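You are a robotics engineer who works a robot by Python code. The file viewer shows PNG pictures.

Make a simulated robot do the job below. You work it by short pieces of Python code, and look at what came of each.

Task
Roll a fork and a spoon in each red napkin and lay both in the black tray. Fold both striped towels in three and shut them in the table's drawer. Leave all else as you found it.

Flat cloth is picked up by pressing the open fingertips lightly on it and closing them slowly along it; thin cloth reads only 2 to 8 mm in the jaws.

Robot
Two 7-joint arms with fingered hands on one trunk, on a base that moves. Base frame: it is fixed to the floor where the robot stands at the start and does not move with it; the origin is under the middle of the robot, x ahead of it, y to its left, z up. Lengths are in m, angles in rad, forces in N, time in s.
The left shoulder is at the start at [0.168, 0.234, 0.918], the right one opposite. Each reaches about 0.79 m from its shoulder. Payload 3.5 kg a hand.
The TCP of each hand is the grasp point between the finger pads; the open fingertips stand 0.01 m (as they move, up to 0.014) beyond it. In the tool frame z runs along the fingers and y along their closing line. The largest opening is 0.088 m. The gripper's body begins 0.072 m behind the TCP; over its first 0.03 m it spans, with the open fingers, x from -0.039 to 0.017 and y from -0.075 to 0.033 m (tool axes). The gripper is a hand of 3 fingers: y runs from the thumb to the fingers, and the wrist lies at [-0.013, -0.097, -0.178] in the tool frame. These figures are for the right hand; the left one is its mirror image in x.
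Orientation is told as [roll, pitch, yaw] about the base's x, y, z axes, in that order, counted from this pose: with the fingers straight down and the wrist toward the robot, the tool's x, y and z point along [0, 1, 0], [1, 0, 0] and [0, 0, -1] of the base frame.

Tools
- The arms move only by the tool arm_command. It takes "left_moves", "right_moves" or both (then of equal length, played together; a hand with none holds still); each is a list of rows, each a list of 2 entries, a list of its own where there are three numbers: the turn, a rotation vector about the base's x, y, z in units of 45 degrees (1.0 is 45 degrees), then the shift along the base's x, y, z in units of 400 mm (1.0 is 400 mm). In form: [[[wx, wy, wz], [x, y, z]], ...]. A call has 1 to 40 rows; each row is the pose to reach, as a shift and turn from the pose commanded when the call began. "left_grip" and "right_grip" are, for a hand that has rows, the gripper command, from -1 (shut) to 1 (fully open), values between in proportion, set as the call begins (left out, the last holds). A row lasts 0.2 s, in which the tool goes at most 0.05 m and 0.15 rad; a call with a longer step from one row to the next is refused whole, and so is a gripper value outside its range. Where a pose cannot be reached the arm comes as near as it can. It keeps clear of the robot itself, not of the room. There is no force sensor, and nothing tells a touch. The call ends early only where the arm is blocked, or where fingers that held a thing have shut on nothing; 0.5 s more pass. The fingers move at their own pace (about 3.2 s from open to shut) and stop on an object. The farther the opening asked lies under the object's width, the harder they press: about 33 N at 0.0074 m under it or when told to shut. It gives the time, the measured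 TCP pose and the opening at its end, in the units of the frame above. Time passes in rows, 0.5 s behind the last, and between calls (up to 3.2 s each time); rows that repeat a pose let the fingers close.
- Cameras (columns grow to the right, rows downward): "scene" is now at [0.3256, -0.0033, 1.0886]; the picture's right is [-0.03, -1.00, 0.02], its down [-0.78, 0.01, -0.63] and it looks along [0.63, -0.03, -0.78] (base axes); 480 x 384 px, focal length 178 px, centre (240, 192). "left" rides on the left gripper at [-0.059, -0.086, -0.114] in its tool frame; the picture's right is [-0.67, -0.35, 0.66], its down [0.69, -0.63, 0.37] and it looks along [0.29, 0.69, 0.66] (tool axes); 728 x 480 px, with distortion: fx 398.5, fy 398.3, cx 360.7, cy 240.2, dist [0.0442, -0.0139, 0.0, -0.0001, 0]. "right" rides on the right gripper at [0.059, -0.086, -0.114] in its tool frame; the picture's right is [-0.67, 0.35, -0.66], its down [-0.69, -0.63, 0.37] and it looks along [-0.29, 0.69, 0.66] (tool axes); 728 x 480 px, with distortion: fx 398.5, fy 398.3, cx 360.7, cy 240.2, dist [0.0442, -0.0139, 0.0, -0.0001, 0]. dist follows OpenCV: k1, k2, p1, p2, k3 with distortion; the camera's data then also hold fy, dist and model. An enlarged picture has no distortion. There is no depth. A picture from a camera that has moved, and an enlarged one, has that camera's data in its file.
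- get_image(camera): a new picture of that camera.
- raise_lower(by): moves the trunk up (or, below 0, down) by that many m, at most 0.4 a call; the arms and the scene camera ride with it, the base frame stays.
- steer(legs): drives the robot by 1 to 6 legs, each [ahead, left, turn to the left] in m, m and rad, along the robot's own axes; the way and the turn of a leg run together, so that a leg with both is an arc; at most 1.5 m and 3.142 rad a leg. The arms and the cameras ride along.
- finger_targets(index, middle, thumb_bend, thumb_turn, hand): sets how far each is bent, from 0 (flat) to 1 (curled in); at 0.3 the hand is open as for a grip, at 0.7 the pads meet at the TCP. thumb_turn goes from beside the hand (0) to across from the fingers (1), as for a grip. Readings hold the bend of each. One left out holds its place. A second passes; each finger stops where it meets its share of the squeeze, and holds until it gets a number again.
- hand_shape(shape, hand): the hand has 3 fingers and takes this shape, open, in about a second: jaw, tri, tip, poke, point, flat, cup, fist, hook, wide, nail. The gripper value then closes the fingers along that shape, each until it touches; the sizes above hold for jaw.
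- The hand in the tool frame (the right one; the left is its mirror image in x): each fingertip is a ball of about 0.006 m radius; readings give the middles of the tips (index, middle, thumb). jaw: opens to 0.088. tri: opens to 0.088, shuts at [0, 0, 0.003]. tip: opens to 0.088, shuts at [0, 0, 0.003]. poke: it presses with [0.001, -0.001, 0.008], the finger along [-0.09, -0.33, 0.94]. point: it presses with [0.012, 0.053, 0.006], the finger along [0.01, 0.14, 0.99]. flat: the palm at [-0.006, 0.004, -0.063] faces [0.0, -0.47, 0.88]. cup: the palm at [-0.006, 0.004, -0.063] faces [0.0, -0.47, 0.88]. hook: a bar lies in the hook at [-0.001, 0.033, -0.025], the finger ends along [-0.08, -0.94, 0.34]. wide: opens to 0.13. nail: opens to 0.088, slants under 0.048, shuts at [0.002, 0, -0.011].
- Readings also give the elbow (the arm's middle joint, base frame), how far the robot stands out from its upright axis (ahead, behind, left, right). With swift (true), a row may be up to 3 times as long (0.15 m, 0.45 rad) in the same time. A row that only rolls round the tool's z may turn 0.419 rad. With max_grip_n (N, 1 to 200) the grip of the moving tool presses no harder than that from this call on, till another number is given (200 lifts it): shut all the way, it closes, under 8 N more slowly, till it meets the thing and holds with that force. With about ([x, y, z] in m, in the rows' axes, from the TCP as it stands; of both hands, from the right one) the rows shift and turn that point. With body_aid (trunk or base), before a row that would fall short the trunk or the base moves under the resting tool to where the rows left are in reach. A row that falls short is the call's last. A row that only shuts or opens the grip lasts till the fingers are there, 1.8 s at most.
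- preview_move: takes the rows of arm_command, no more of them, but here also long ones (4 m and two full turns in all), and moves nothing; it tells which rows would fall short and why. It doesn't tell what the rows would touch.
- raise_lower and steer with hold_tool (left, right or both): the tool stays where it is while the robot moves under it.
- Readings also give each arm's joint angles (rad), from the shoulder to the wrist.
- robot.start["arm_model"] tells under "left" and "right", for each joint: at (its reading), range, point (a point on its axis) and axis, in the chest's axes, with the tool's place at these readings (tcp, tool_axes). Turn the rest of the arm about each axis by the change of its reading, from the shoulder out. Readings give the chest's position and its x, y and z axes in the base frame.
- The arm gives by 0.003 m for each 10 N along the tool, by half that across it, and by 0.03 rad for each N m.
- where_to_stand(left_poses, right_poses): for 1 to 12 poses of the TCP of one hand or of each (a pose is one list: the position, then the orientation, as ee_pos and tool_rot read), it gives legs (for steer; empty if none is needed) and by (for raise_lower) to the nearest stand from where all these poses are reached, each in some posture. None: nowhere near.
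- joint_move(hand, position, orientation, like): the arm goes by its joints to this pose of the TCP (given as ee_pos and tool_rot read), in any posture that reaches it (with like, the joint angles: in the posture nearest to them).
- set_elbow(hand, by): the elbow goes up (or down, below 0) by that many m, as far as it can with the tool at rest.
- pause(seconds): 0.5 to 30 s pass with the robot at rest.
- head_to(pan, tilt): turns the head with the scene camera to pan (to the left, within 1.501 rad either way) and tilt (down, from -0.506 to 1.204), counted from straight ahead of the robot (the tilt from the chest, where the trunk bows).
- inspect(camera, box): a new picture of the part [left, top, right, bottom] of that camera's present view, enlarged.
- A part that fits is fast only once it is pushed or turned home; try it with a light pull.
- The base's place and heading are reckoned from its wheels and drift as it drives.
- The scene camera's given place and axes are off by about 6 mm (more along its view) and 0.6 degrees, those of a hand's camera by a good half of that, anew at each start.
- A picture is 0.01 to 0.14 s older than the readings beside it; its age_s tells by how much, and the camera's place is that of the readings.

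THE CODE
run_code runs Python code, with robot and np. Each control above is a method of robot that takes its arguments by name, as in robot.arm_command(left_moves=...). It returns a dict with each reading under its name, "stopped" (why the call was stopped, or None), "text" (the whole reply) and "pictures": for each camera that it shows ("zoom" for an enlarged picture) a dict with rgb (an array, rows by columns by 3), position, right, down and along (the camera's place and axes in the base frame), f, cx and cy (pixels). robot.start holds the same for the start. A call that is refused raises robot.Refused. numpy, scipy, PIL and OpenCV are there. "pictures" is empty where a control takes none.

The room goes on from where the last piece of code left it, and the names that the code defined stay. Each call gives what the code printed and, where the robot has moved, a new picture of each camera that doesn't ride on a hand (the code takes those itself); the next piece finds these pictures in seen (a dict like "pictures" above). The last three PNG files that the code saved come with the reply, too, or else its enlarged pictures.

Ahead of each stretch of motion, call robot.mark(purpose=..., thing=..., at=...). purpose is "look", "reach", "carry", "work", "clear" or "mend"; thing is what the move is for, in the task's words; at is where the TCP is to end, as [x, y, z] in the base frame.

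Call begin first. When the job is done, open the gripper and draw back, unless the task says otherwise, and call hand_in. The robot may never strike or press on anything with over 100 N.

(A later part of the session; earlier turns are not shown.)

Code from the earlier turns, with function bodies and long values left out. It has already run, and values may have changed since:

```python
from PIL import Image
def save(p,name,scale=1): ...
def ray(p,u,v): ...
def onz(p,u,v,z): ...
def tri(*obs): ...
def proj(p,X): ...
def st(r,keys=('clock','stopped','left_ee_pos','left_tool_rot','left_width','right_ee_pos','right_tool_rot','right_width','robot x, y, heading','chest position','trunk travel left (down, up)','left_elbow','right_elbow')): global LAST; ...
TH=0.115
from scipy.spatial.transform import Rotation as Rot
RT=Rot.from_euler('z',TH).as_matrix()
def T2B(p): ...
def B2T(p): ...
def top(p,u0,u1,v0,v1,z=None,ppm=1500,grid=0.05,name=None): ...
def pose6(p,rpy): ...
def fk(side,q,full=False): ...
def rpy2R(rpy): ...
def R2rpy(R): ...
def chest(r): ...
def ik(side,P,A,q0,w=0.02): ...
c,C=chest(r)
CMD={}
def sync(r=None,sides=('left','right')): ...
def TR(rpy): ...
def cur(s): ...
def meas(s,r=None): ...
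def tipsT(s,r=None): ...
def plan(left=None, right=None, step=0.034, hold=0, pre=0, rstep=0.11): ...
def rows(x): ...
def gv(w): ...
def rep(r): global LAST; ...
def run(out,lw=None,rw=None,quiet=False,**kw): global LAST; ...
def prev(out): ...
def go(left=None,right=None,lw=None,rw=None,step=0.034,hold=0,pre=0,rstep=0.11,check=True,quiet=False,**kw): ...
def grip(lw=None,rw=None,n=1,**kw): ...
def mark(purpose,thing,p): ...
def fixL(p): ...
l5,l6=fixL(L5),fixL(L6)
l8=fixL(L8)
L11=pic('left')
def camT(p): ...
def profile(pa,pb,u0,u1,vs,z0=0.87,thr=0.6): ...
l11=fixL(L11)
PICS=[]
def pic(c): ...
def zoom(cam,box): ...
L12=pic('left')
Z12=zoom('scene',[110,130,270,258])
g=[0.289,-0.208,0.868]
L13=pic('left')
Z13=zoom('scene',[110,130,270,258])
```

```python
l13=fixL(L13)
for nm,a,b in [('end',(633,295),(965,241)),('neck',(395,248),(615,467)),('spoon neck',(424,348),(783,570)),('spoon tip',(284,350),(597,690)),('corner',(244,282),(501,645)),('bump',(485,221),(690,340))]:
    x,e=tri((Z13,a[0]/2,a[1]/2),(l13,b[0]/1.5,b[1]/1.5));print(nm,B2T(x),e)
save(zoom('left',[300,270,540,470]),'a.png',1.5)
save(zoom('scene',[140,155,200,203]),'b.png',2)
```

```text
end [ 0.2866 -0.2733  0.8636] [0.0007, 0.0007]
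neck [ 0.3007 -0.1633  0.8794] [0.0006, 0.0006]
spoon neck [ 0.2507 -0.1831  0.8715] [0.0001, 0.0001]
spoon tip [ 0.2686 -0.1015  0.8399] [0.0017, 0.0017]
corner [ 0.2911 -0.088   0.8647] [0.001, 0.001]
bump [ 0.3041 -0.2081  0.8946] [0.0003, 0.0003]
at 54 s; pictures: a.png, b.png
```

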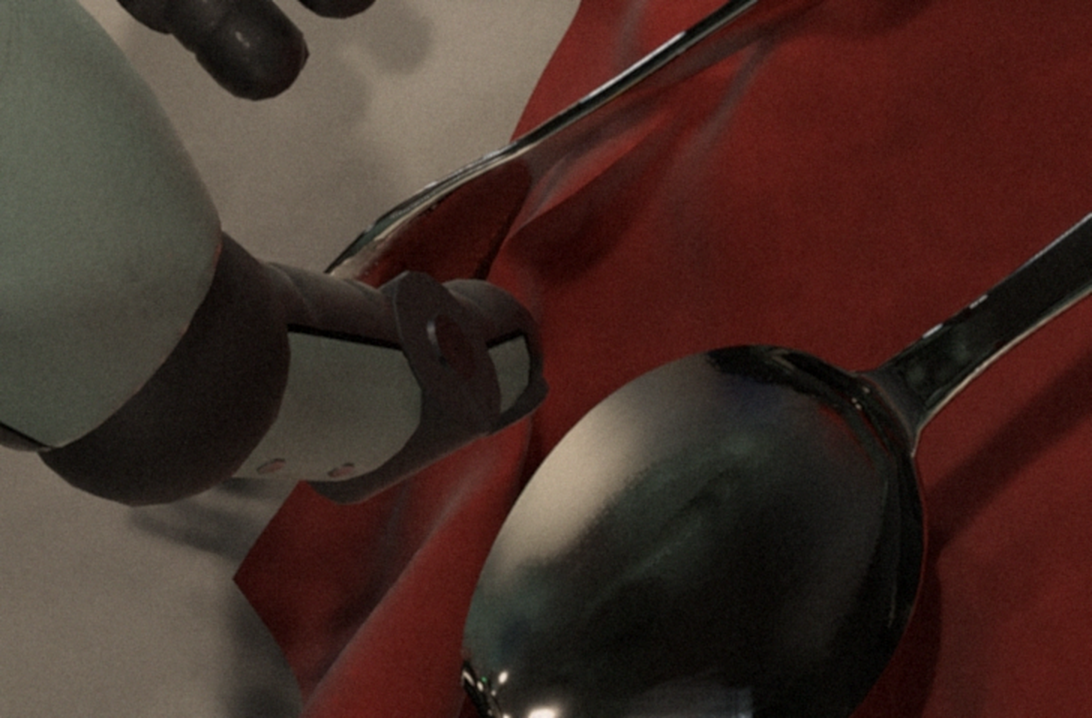

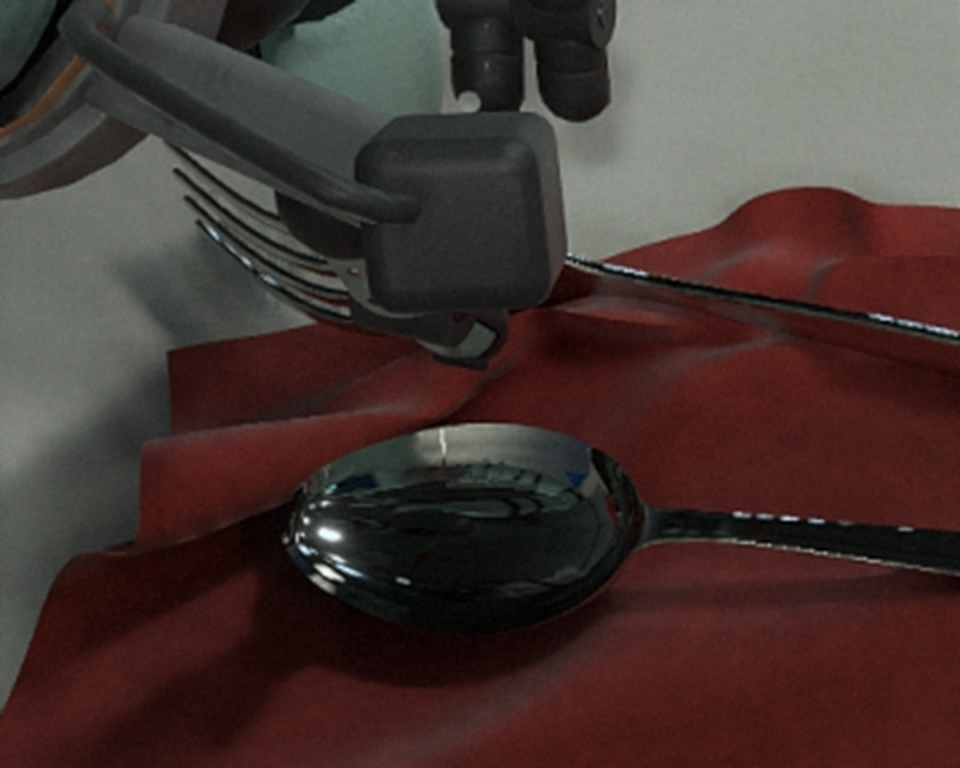

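```python
g=[0.299,-0.148,0.8785]
mark('mend','fork',g)
go(left=[([0.299,-0.151,0.902],[0,0,0.1]),(g,[0,0,0.15])],lw=0.024,step=0.013)
save(zoom('left',[250,170,560,400]),'l0.png',1.2)
save(zoom('scene',[135,145,215,209]),'z.png',2)
```

```text
4 rows: every row is in reach
t 55.4 stopped None 
  left: [ 0.2984 -0.148   0.8796] [-0.003  0.002  0.147] w=0.0215 err=[-0.5993 -0.0798  1.1   ] 
  right: [ 0.3399 -0.5857  1.1189] [-0.002  0.     0.016] w=0.0877 err=[ 0.2 -0.2 -0.4]
  NOTE ["left joints allow a turn about the tool's z of: [2.793, -0.524]"]
at 55 s; pictures: scene, l0.png, z.png
```

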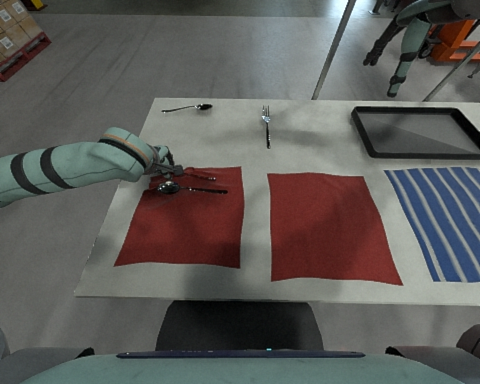

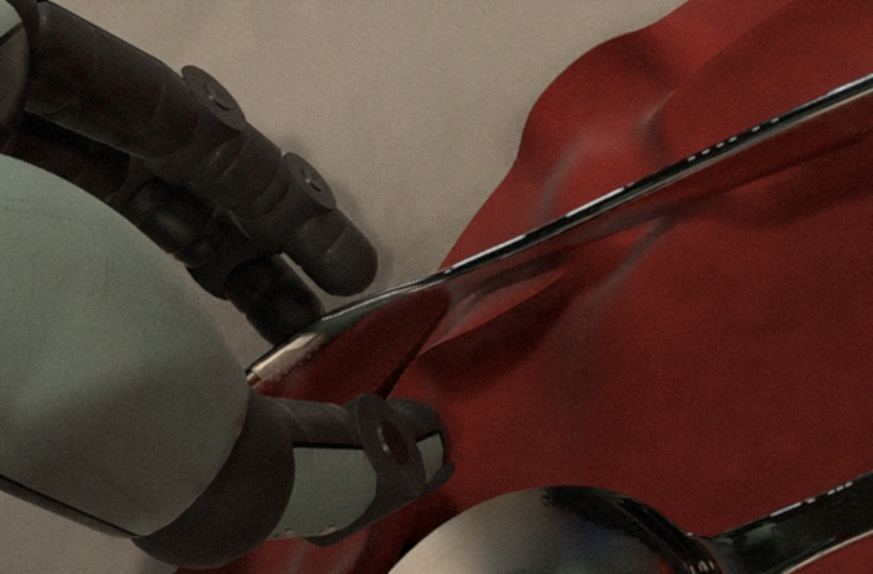

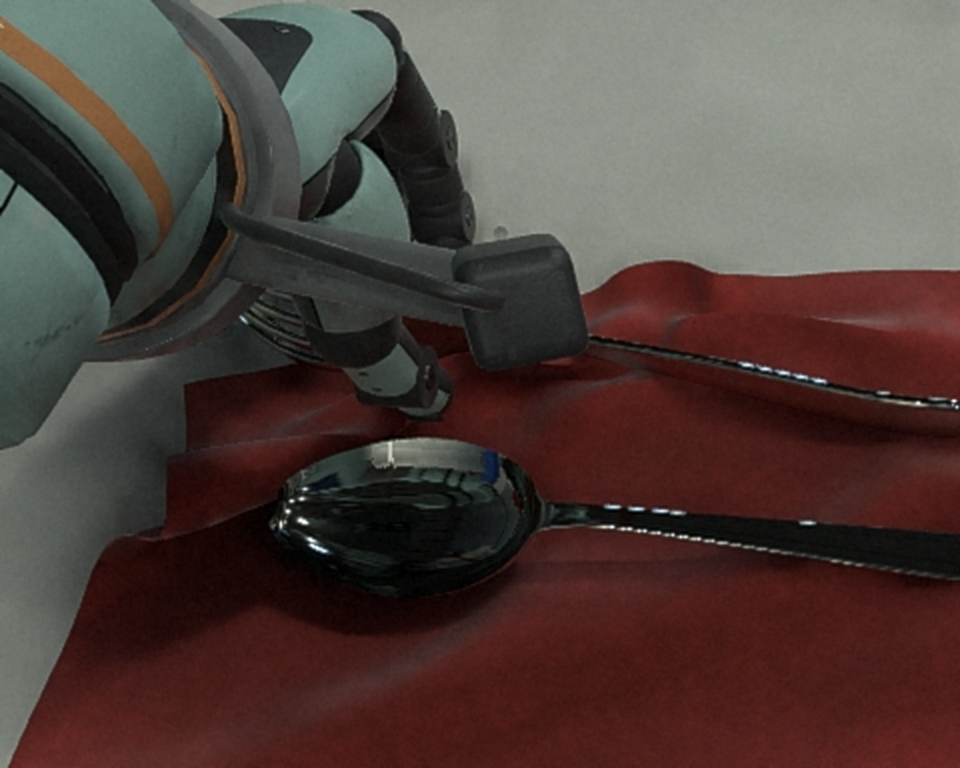

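```python
grip(lw=0,max_grip_n=15)
print(LAST['left_fingertips'],LAST['left_bend'])
save(zoom('left',[250,170,560,400]),'l0.png',1.2)
mark('carry','fork',[0.25,-0.19,0.89])
go(left=[([0.299,-0.149,0.90],[0,0,0.15])],step=0.009)
print(LAST['left_fingertips'],LAST['left_bend'])
L14=pic('left');save(L14,'l.png',1.2)
Z14=zoom('scene',[110,130,270,258]);save(Z14,'z.png',2)
```

```text
t 56.8 stopped None 
  left: [ 0.2983 -0.1481  0.8799] [-0.003  0.002  0.147] w=0.0 err=[-0.6993 -0.1798  1.4   ] 
  right: [ 0.3398 -0.5858  1.1188] [-0.002  0.     0.016] w=0.0877 err=[ 0.2 -0.3 -0.5]
  NOTE ["left joints allow a turn about the tool's z of: [2.793, -0.524]"]
[[-0.0053, 0.0064, 0.0036], [0.0086, 0.0042, 0.003], [-0.0005, -0.0071, 0.0031]] [0.7, 0.7, 0.7, 1.0]
3 rows: every row is in reach
t 57.9 stopped None 
  left: [ 0.2985 -0.1484  0.9014] [-0.003  0.     0.147] w=0.0 err=[-0.5141  0.5136  1.4   ] 
  right: [ 0.3399 -0.5857  1.1188] [-0.002  0.     0.016] w=0.0877 err=[ 0.2 -0.2 -0.5]
  NOTE ["left joints allow a turn about the tool's z of: [2.618, -0.524]"]
[[-0.0041, 0.0057, 0.0032], [0.0111, 0.0031, 0.0032], [-0.001, -0.0055, 0.0018]] [0.7, 0.71, 0.7, 1.0]
at 58 s; pictures: scene, l0.png, l.png, z.png
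```

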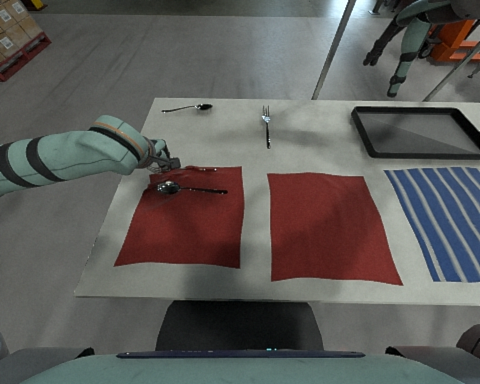

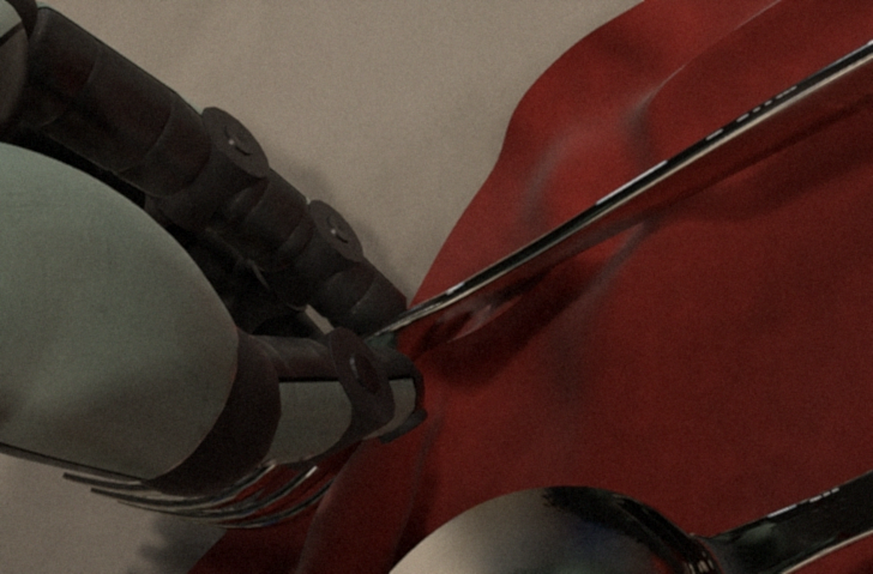

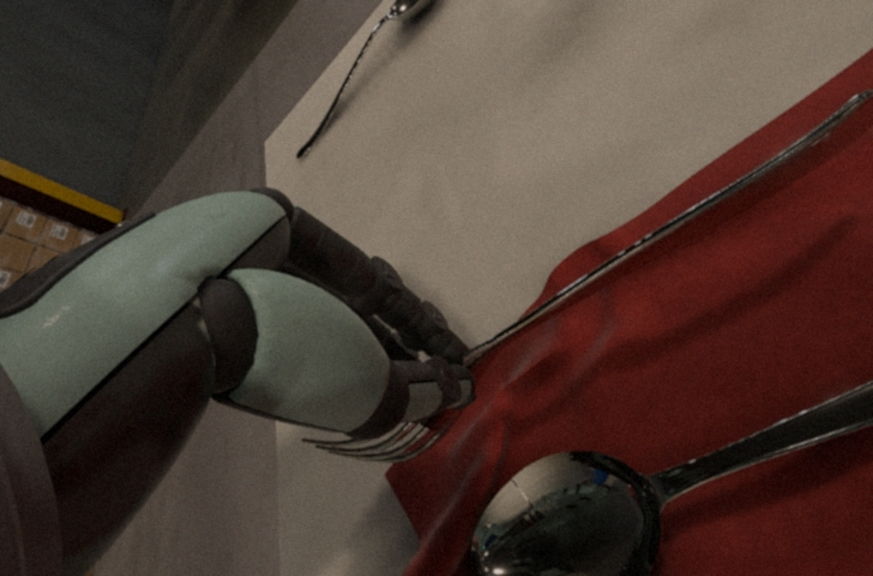

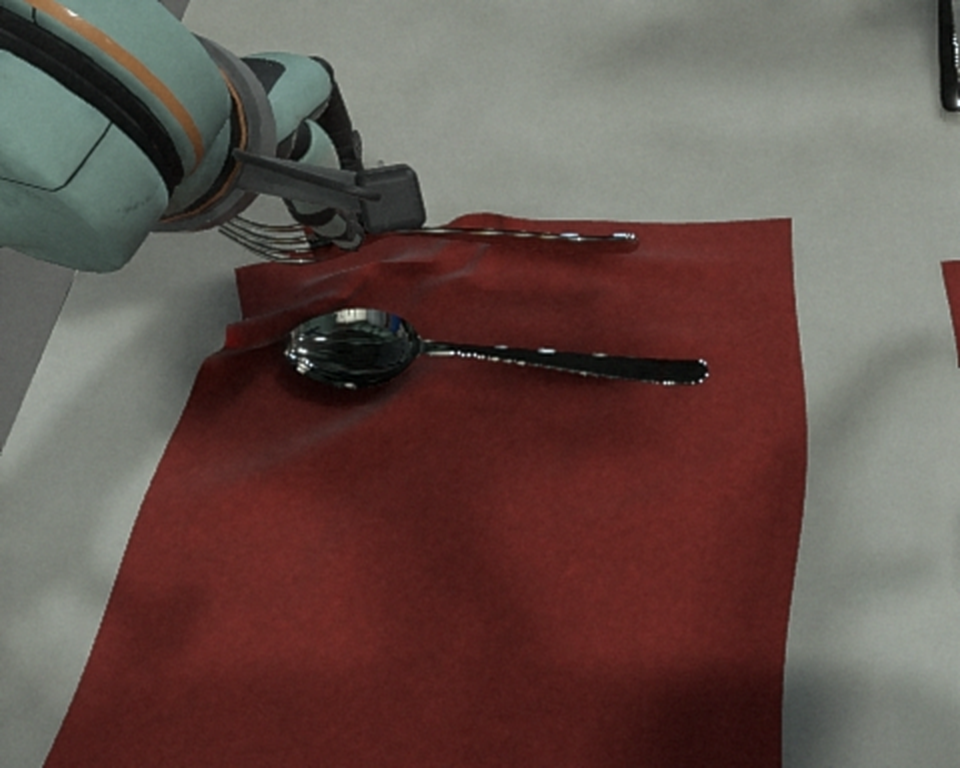

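```python
l14=fixL(L14)
x,e=tri((Z14,637/2,238/2),(l14,870/1.2,94/1.2));print('fork end',B2T(x),e)
print('spoon end',B2T(onz(Z14,708/2,371/2,0.862)),'tip',B2T(onz(Z14,285/2,350/2,0.872)))
g=[0.247,-0.188,0.8855]
mark('carry','fork',g)
go(left=[([0.27,-0.172,0.905],[0.05,0.0,0.13]),([0.249,-0.187,0.897],[0.09,0,0.11]),(g,[0.1,0,0.11])],step=0.012)
save(pic('left'),'l0.png',1.2)
mark('clear','fork',g)
grip(lw=0.03)
g2=[0.597,-0.158,0.915]
mark('reach','second spoon',[0.597,-0.158,0.873])
go(left=[([0.25,-0.186,0.915],[0.08,0,0.11]),([0.43,-0.17,0.94],[0.03,-0.02,0.13]),(g2,[0,-0.06,0.15])],step=[0.018,0.036,0.034])
L15=pic('left');save(L15,'l.png',1.5)
Z15=zoom('scene',[110,130,270,258]);save(Z15,'z.png',2)
```

```text
fork end [ 0.3054 -0.2763  0.8837] [0.0009, 0.0009]
spoon end [ 0.2462 -0.3106  0.862 ] tip [ 0.2488 -0.1217  0.872 ]
7 rows: every row is in reach
t 59.7 stopped None 
  left: [ 0.2449 -0.1883  0.8924] [ 0.098 -0.005  0.108] w=0.0 err=[-2.0327 -0.5772  6.9   ] 
  right: [ 0.338  -0.5861  1.1195] [-0.002 -0.002  0.016] w=0.0877 err=[-1.6 -0.9  0.2]
  NOTE ["left joints allow a turn about the tool's z of: [2.967, -0.175]"]
t 61.2 stopped None 
  left: [ 0.246  -0.1883  0.8871] [0.096 0.    0.108] w=0.0281 err=[-0.9327 -0.3772  1.6   ] 
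  right: [ 0.3397 -0.5859  1.1189] [-0.002  0.     0.016] w=0.0877 err=[ 0.1 -0.5 -0.4]
  NOTE ["left joints allow a turn about the tool's z of: [2.967, -0.175]"]
12 rows: every row is in reach
t 64.7 stopped None 
  left: [ 0.5967 -0.1584  0.916 ] [-0.002 -0.058  0.15 ] w=0.0285 err=[-0.2784 -0.4404  1.    ] 
  right: [ 0.34   -0.5865  1.1186] [-0.002  0.     0.016] w=0.0877 err=[ 0.4 -1.  -0.7]
  NOTE ["left joints allow a turn about the tool's z of: [0.698, -0.524]"]
at 65 s; pictures: scene, l0.png, l.png, z.png
```

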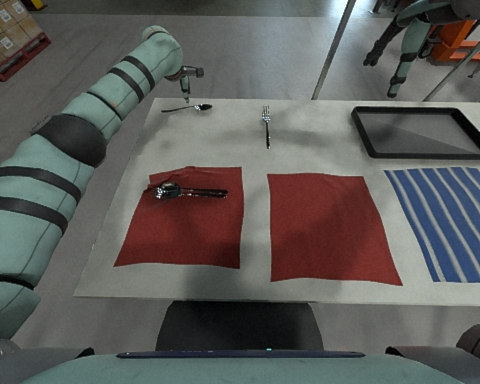

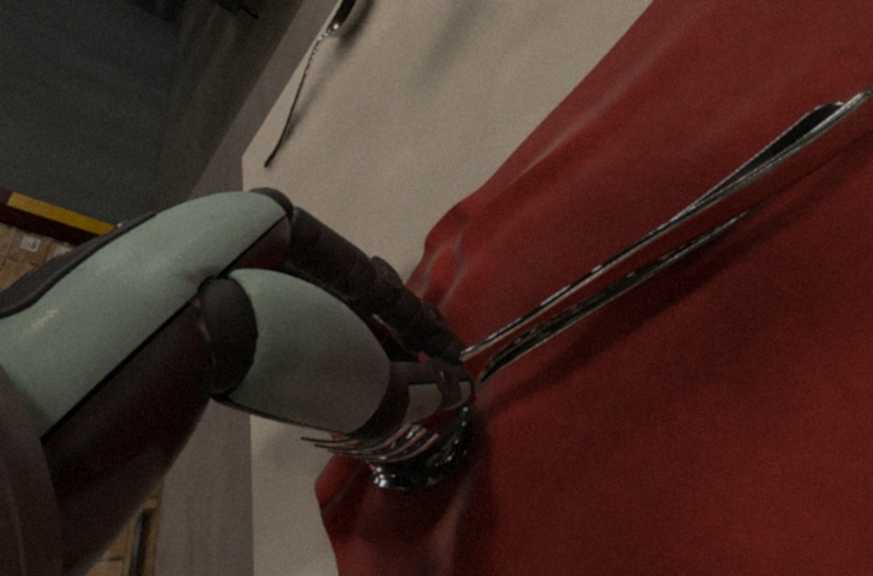

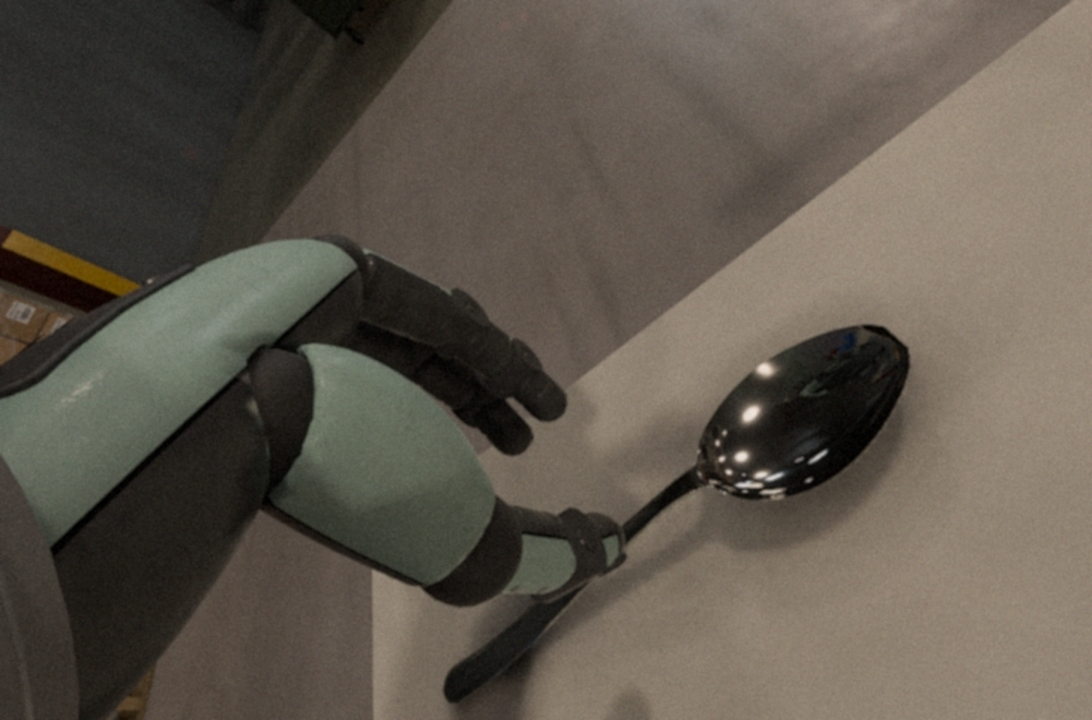

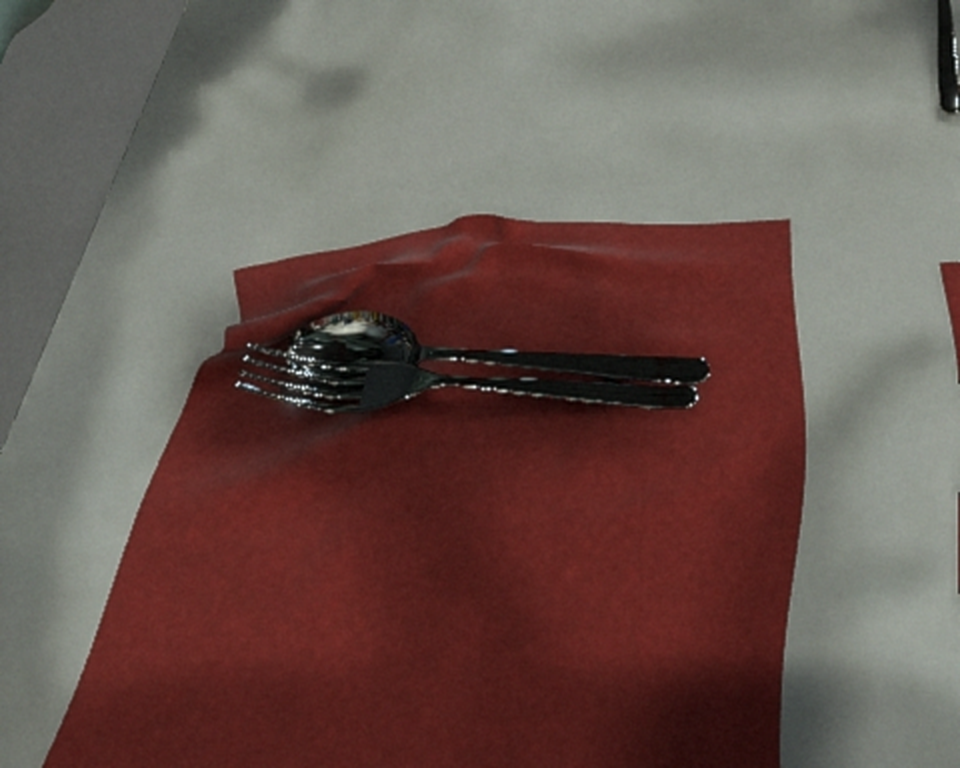

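```python
l15=fixL(L15)
for nm,o in {'tip':[(l15,893/1.5,333/1.5),(l5,487,73),(l6,525/1.5,85/1.5),(l8,570/1.5,237/1.5)],'neck':[(l15,699/1.5,476/1.5),(l5,444,122),(l6,457/1.5,178/1.5)],'end':[(l15,450/1.5,699/1.5),(l5,375,216),(l8,351/1.5,614/1.5)]}.items():
    x,e=tri(*o);print(nm,B2T(x),e)
a=top(l15,0.54,0.66,-0.26,-0.03,z=0.872,ppm=4000,grid=0.01);b=top(l5,0.54,0.66,-0.26,-0.03,z=0.872,ppm=4000,grid=0.01)
Image.fromarray(np.vstack([a,b])).save('c.png')
```

```text
tip [ 0.6024 -0.2383  0.8738] [0.0012, 0.0007, 0.0003, 0.0002]
neck [ 0.5964 -0.1775  0.8751] [0.0014, 0.0006, 0.0019]
end [ 0.5815 -0.053   0.8645] [0.0001, 0.0002, 0.0003]
at 65 s; pictures: c.png
```

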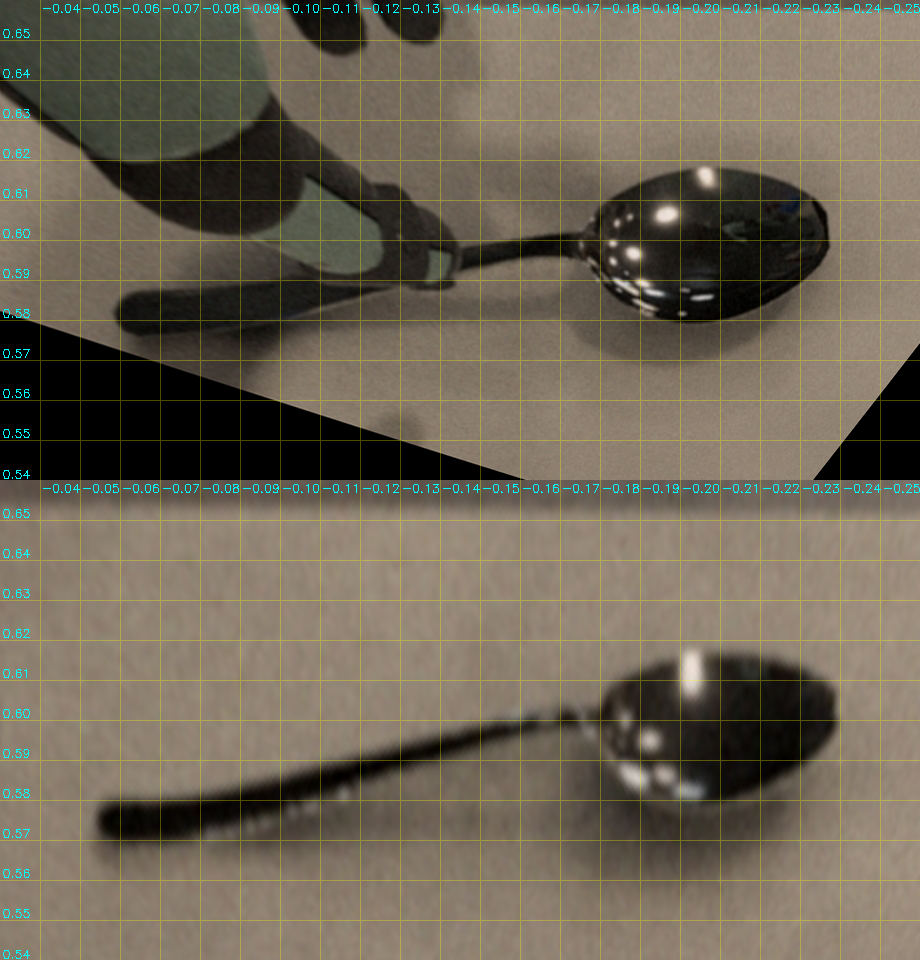

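```python
g=[0.599,-0.203,0.874]
mark('reach','second spoon',g)
go(left=[([0.599,-0.195,0.905],[0,-0.04,0.12]),(g,[0,-0.03,0.11])],lw=0.058,step=0.014)
grip(lw=0,max_grip_n=12)
print(LAST['left_fingertips'],LAST['left_bend'])
save(pic('left'),'l0.png',1.2)
mark('carry','second spoon',[0.228,-0.62,0.877])
go(left=[([0.594,-0.205,0.90],[0,-0.03,0.11])],step=0.009)
print(LAST['left_fingertips'],LAST['left_bend'])
L16=pic('left');save(L16,'l.png',1.2)
Z16=zoom('scene',[140,70,240,150]);save(Z16,'z.png',2)
```

```text
6 rows: every row is in reach
t 66.4 stopped None 
  left: [ 0.5983 -0.2034  0.8753] [ 0.003 -0.033  0.108] w=0.0593 err=[-0.6288 -0.4671  1.3   ] 
  right: [ 0.3398 -0.5865  1.1188] [-0.002  0.     0.016] w=0.0877 err=[ 0.2 -1.  -0.5]
  NOTE ["left joints allow a turn about the tool's z of: [0.524, -0.175]"]
t 68.9 stopped None 
  left: [ 0.5981 -0.2032  0.8748] [ 0.003 -0.033  0.108] w=0.0316 err=[-0.8288 -0.2671  0.8   ] 
  right: [ 0.3399 -0.5865  1.1186] [-0.002  0.     0.016] w=0.0877 err=[ 0.3 -1.  -0.7]
  NOTE ["left joints allow a turn about the tool's z of: [0.349, -0.175]"]
[[-0.0057, 0.0201, 0.0031], [0.0089, 0.0188, 0.0034], [0.0, -0.0261, 0.0021]] [0.57, 0.59, 0.55, 1.0]
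3 rows: every row is in reach
t 70.0 stopped None 
  left: [ 0.5927 -0.2053  0.9014] [ 0.002 -0.033  0.107] w=0.0316 err=[-1.2914 -0.4066  1.4   ] 
  right: [ 0.3399 -0.5866  1.1186] [0.    0.    0.016] w=0.0877 err=[ 0.4 -1.1 -0.7]
  NOTE ["left joints allow a turn about the tool's z of: [0.524, -0.349]"]
[[-0.0057, 0.0201, 0.0031], [0.0089, 0.0188, 0.0034], [0.0, -0.0261, 0.0021]] [0.57, 0.59, 0.55, 1.0]
at 70 s; pictures: scene, l0.png, l.png, z.png
```

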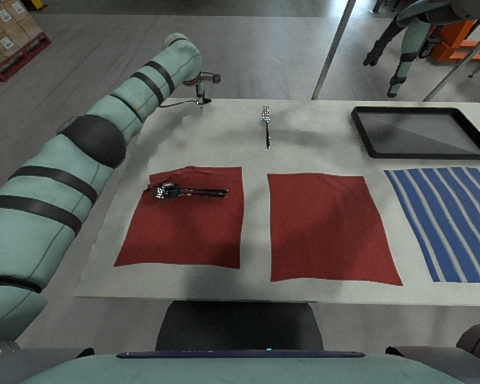

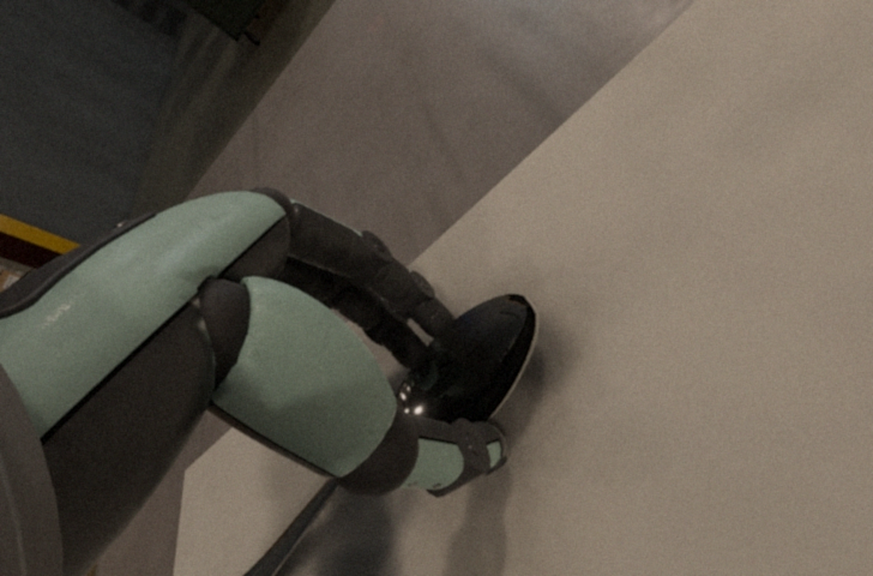

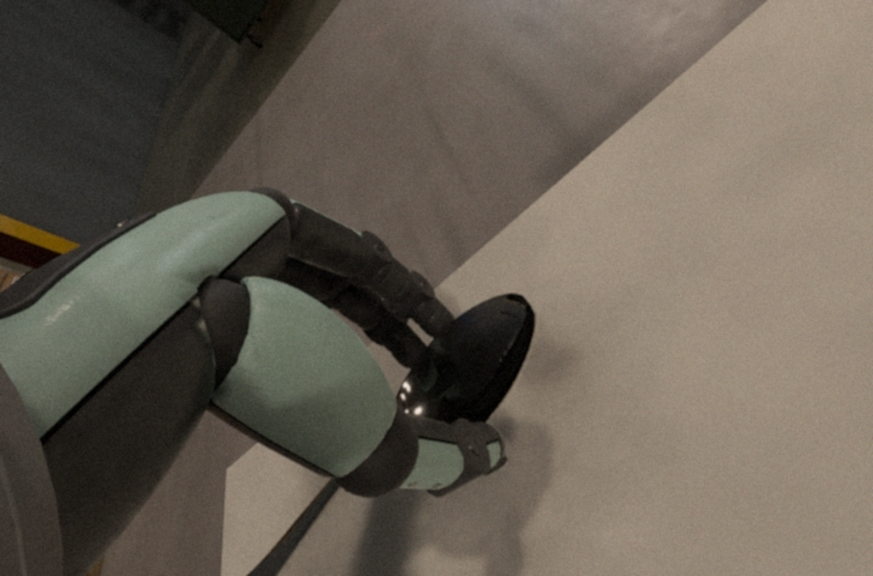

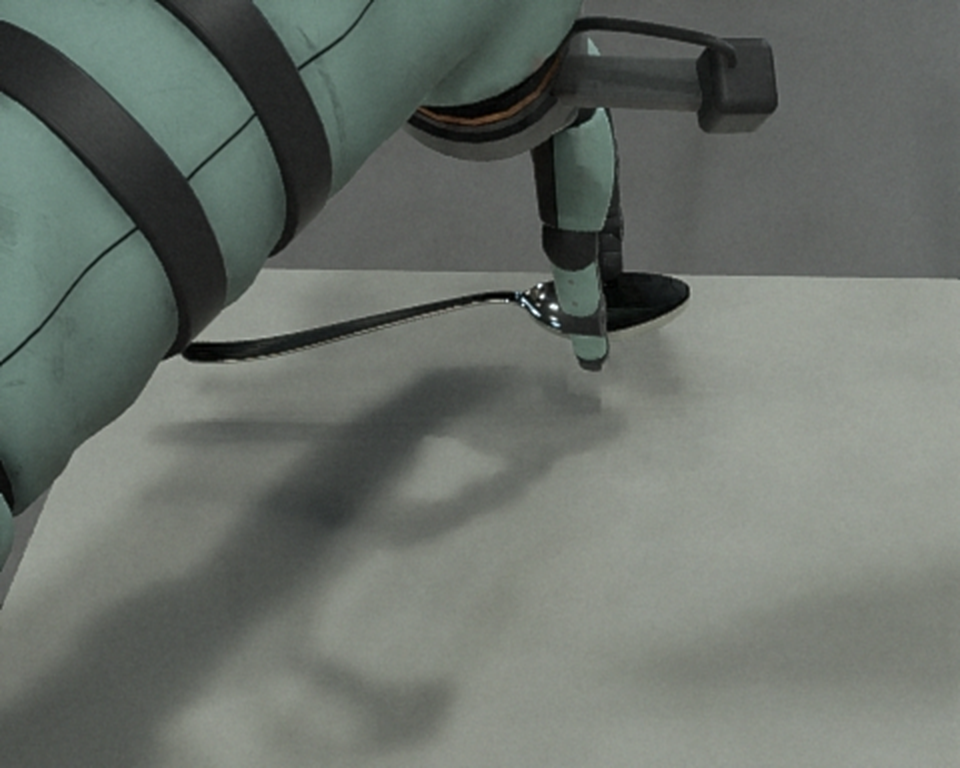

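```python
g=[0.229,-0.618,0.8775]
mark('carry','second spoon',g)
go(left=[([0.47,-0.29,0.925],[0,0,0.08]),([0.27,-0.53,0.92],[0,0,0.02]),([0.231,-0.614,0.895],[0,0,0]),(g,[0,0,0])],step=[0.034,0.036,0.03,0.012])
save(pic('left'),'l0.png',1.2)
mark('clear','second spoon',g)
grip(lw=0.05)
c,C=chest(LAST)
qL=np.array(LAST['left_joint angles'])
for u in(0.51,0.545):
  for lean in(0,0.15,0.3):
    A=RT@Rot.from_euler('y',-lean).as_matrix()@rpy2R([0,0,1.57])
    for q0 in(np.array(LAST['right_joint angles']),np.array([1.5,0.6,-1.2,0.8,1.4,-1.4,1.5])):
        q,e,a=ik('right',C.T@(T2B([u,-0.434,0.869])-c),C.T@A,q0)
        print(u,lean,round(e,4),round(a,3),q.round(2))
```

```text
18 rows: left hand would fall short: row 15, 16, 17, 18 (row 15: the arm would meet the robot's body; short by 0.015 m and 0.0 rad; no clear posture reaches the last pose from here; it does with the base -0.071 m ahead and -0.071 to the left; it does with the tool turned by [-0.262, -0.035, 0.0] rad about the base axes; with body_aid the robot looks for a place from which the rows are in reach)
Traceback (most recent call last):
  File "code35", line 4, in <module>
    go(left=[([0.47,-0.29,0.925],[0,0,0.08]),([0.27,-0.53,0.92],[0,0,0.02]),([0.231,-0.614,0.895],[0,0,0]),(g,[0,0,0])],step=[0.034,0.036,0.03,0.012])
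    ~~^^^^^^^^^^^^^^^^^^^^^^^^^^^^^^^^^^^^^^^^^^^^^^^^^^^^^^^^^^^^^^^^^^^^^^^^^^^^^^^^^^^^^^^^^^^^^^^^^^^^^^^^^^^^^^^^^^^^^^^^^^^^^^^^^^^^^^^^^^^^^^^^
  File "code15", line 65, in go
    if check and not prev(out): raise RuntimeError('would fall short')
                                ^^^^^^^^^^^^^^^^^^^^^^^^^^^^^^^^^^^^^^
RuntimeError: would fall short
at 70 s; pictures: scene
```

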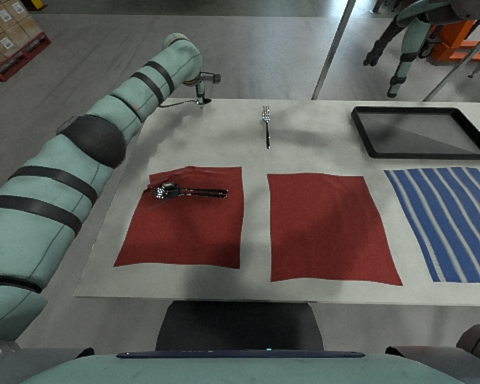

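```python
c,C=chest(LAST)
for u in(0.51,0.545):
  for lean in(0,0.15,0.3):
    A=RT@Rot.from_euler('y',-lean).as_matrix()@rpy2R([0,0,1.57])
    for q0 in(np.array(LAST['right_joint angles']),np.array([1.5,0.6,-1.2,0.8,1.4,-1.4,1.5]),np.array([1.5,0.6,-1.2,0.8,-1.4,-1.4,-1.5])):
        q,e,a=ik('right',C.T@(T2B([u,-0.434,0.869])-c),C.T@A,q0)
        print(u,lean,round(e,4),round(a,3),q.round(2))
print(LAST['right_joint angles'],LAST['left_joint angles'])
for q0 in ([1.4,1.3,-1,2,1.8,-1.7,1.5],[1.4,1.3,-1,2,1.8,-1.7,-1.5],[1.4,1.3,-1,2,0,-1.7,-1.5],[1.4,1.3,-1,2,-1.8,1.7,-1.5]):
    print(ik('right',C.T@(CMD['right'][0]-c),C.T@CMD['right'][1],np.array(q0)))
R17=pic('right');ZR17=zoom('right',[20,70,260,240]);save(ZR17,'a.png',1.3)
```

```text
0.51 0 0.0056 0.029 [ 1.73  0.35 -2.12  0.22 -2.77 -1.54 -1.11]
0.51 0 0.0056 0.028 [ 1.6   0.32 -0.69  0.2   2.12 -1.68 -0.96]
0.51 0 0.0056 0.028 [ 1.74  0.33 -2.32  0.2  -2.56 -1.55 -1.13]
0.51 0.15 0.0002 0.002 [ 1.86  0.51 -2.23  0.65 -2.81 -1.13 -1.36]
0.51 0.15 0.0001 0.0 [ 1.42  0.43 -0.6   0.64  1.94 -1.59 -0.84]
0.51 0.15 0.0 0.0 [ 1.91  0.45 -2.48  0.64 -2.51 -1.16 -1.45]
0.51 0.3 0.0001 0.001 [ 1.95  0.59 -2.3   0.94 -2.8  -0.8  -1.63]
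0.51 0.3 0.0 0.0 [ 1.31  0.52 -0.64  0.93  1.84 -1.42 -0.82]
0.51 0.3 0.0 0.0 [ 2.01  0.52 -2.52  0.93 -2.48 -0.84 -1.77]
0.545 0 0.0229 0.115 [ 1.73  0.34 -2.2   0.2  -2.72 -1.45 -1.17]
0.545 0 0.023 0.114 [ 1.62  0.34 -0.91  0.2   2.28 -1.54 -1.03]
0.545 0 0.023 0.114 [ 1.74  0.33 -2.31  0.19 -2.61 -1.45 -1.18]
0.545 0.15 0.0099 0.049 [ 1.73  0.34 -2.14  0.21 -2.81 -1.37 -1.28]
0.545 0.15 0.0099 0.049 [ 1.61  0.33 -0.89  0.2   2.23 -1.47 -1.14]
0.545 0.15 0.0099 0.049 [ 1.74  0.32 -2.34  0.19 -2.6  -1.37 -1.29]
0.545 0.3 0.0003 0.002 [ 1.81  0.45 -2.22  0.5  -2.81 -1.08 -1.48]
0.545 0.3 0.0002 0.001 [ 1.48  0.39 -0.61  0.49  1.88 -1.42 -1.08]
0.545 0.3 0.0 0.0 [ 1.84  0.4  -2.46  0.48 -2.52 -1.11 -1.55]
[1.874, 1.506, -1.114, 2.021, -2.171, 1.744, -2.693] [1.534, 0.428, -0.841, 0.689, 1.101, -1.306, 1.03]
(array([ 1.6989,  1.4405, -0.891 ,  1.9975,  2.0508, -1.8749,  1.5687]), np.float64(8.73117738967256e-06), np.float64(6.044522026651228e-05))
(array([ 1.9128,  1.4992, -1.1706,  2.005 ,  2.0344, -1.7154,  1.5055]), np.float64(5.050959994874691e-05), np.float64(0.0004755700253132446))
(array([ 2.9171,  1.3631, -2.4634,  1.9904, -1.6592,  1.0782, -2.4876]), np.float64(8.343771730426397e-05), np.float64(0.00026471575349482296))
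(array([ 1.8642,  1.4899, -1.109 ,  2.0043, -2.1811,  1.7469, -2.6994]), np.float64(1.8021574540606848e-05), np.float64(0.00016838865368018995))
at 70 s; pictures: a.png
```

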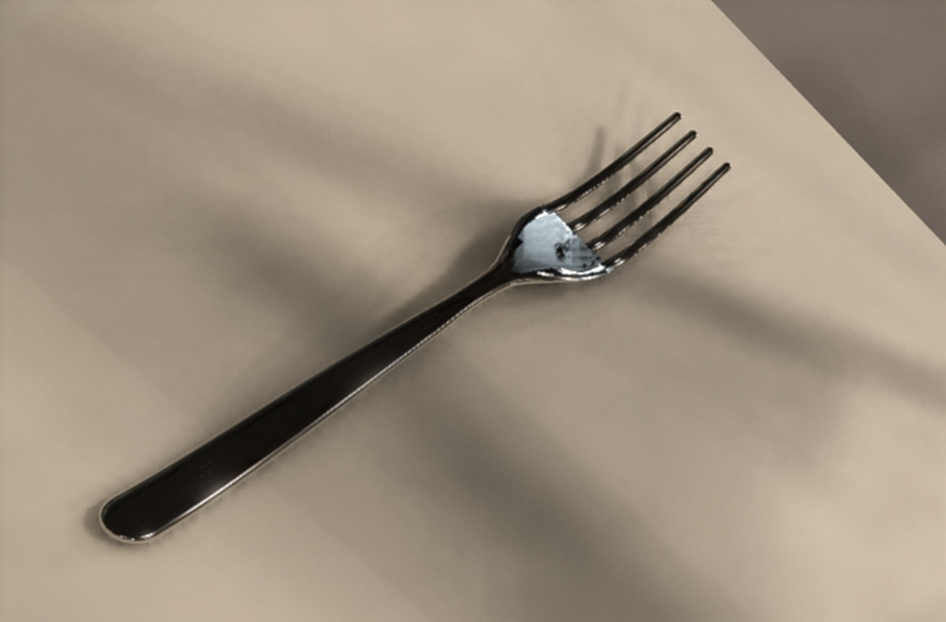

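```python
q0=np.array(LAST['right_joint angles'])
for tgt,yaw in(([0.47,-0.44,0.99],1.57),([0.45,-0.46,1.0],1.3)):
  for like in([1.5,0.6,-0.9,0.9,1.95,-1.6,-0.9],[2.0,0.6,-2.3,0.9,-2.6,-1.2,-1.4]):
    q1,e,a=ik('right',C.T@(T2B(tgt)-c),C.T@TR([0,0,yaw]),np.array(like))
    print(tgt,q1.round(2),e,a)
    for t in np.linspace(0,1,6):
        P,A,pts=fk('right',q0+(q1-q0)*t,True);print('   ',B2T(c+C@P).round(3),'wrist',B2T(c+C@pts[5]).round(3))
```

```text
[0.47, -0.44, 0.99] [ 1.61  0.63 -0.85  0.83  2.39 -1.81 -0.47] 7.964471671460443e-06 9.47007131344667e-05
    [ 0.335 -0.587  1.121] wrist [ 0.238 -0.601  1.298]
    [ 0.336 -0.418  1.205] wrist [ 0.295 -0.591  1.304]
    [ 0.425 -0.406  1.369] wrist [ 0.351 -0.58   1.295]
    [ 0.589 -0.514  1.331] wrist [ 0.403 -0.568  1.27 ]
    [ 0.609 -0.523  1.107] wrist [ 0.448 -0.554  1.227]
    [ 0.47 -0.44  0.99] wrist [ 0.483 -0.537  1.168]
[0.47, -0.44, 0.99] [ 2.15  0.61 -2.38  0.83 -2.61 -1.38 -1.12] 9.913094590338092e-06 8.786777954595444e-05
    [ 0.335 -0.587  1.121] wrist [ 0.238 -0.601  1.298]
    [ 0.464 -0.539  1.124] wrist [ 0.317 -0.584  1.256]
    [ 0.541 -0.481  1.121] wrist [ 0.379 -0.568  1.206]
    [ 0.555 -0.419  1.095] wrist [ 0.425 -0.557  1.166]
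    [ 0.519 -0.393  1.039] wrist [ 0.459 -0.551  1.151]
    [ 0.47 -0.44  0.99] wrist [ 0.483 -0.537  1.168]
[0.45, -0.46, 1.0] [ 1.54  0.85 -0.9   1.22  2.26 -1.56 -0.17] 2.0204890789380117e-05 8.651065259370794e-05
    [ 0.335 -0.587  1.121] wrist [ 0.238 -0.601  1.298]
    [ 0.317 -0.426  1.182] wrist [ 0.282 -0.593  1.293]
    [ 0.383 -0.396  1.329] wrist [ 0.325 -0.584  1.279]
    [ 0.536 -0.483  1.319] wrist [ 0.366 -0.575  1.255]
    [ 0.576 -0.515  1.126] wrist [ 0.404 -0.566  1.221]
    [ 0.45 -0.46  1.  ] wrist [ 0.436 -0.557  1.178]
[0.45, -0.46, 1.0] [ 2.34  0.74 -2.52  1.21 -2.67 -1.   -1.11] 1.6064080059100002e-05 0.00010340731600083134
    [ 0.335 -0.587  1.121] wrist [ 0.238 -0.601  1.298]
    [ 0.442 -0.539  1.119] wrist [ 0.299 -0.577  1.257]
    [ 0.506 -0.48   1.113] wrist [ 0.347 -0.556  1.213]
    [ 0.519 -0.425  1.088] wrist [ 0.384 -0.547  1.178]
    [ 0.492 -0.408  1.04 ] wrist [ 0.413 -0.549  1.163]
    [ 0.45 -0.46  1.  ] wrist [ 0.436 -0.557  1.178]
at 70 s; pictures: none, as the robot has not moved
```

```python
tgt=[0.465,-0.44,0.985]
mark('reach','second fork',[0.5,-0.434,0.869])
try:
    r=robot.joint_move(hand='right',position=[float(a) for a in T2B(tgt)],orientation=[0,0,1.57+TH],like=[1.6,0.65,-0.85,0.87,2.3,-1.75,-0.5])
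    LAST=r;sync(r,['right']);rep(r);print(r['right_joint angles'])
    R18=pic('right');save(R18,'r.png',1.5)
except robot.Refused as e: print(e)
```

```text
t 75.1 stopped None 
  left: [ 0.5929 -0.2046  0.9016] [ 0.002 -0.033  0.108] w=0.0312 err=[-1.0914  0.2934  1.6   ] 
  right: [ 0.4648 -0.44    0.9847] [0.003 0.    1.571] w=0.0877 err=[0. 0. 0.]
[1.573, 0.667, -0.827, 0.935, 2.367, -1.787, -0.422]
at 75 s; pictures: scene, r.png
```

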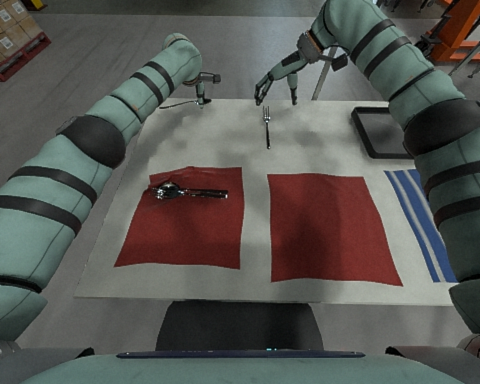

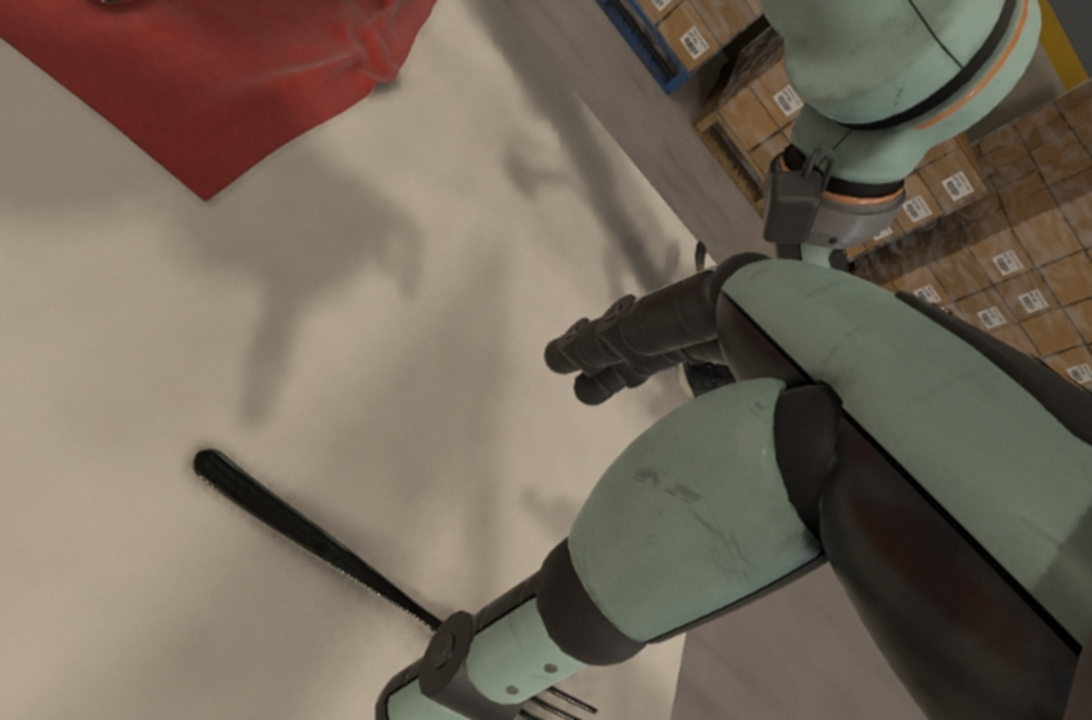

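```python
print('tips px',proj(R18,[T2B(t) for t in tipsT('right')])*1.5)
mark('reach','second fork',[0.48,-0.434,0.869])
go(right=[([0.485,-0.434,0.905],[0,0,1.57])],rw=0.03,step=0.022)
R19=pic('right');save(R19,'r.png',1.5)
print('tips px',proj(R19,[T2B(t) for t in tipsT('right')])*1.5)
Z19=zoom('scene',[225,85,305,149]);save(Z19,'z.png',2)
```

```text
tips px [[563.0263 340.2614]
 [591.3142 371.2266]
 [421.7687 662.7231]]
4 rows: every row is in reach
t 76.5 stopped None 
  left: [ 0.5929 -0.2045  0.9017] [ 0.002 -0.033  0.108] w=0.0312 err=[-1.1914  0.3934  1.7   ] 
  right: [ 0.4851 -0.4337  0.9046] [-0.    -0.002  1.571] w=0.03 err=[ 0.1117  0.2882 -0.4   ]
  NOTE ["right joints allow a turn about the tool's z of: [2.967, -0.175]"]
tips px [[525.1896 409.2767]
 [561.6316 433.8266]
 [482.4701 533.8195]]
at 77 s; pictures: scene, r.png, z.png
```

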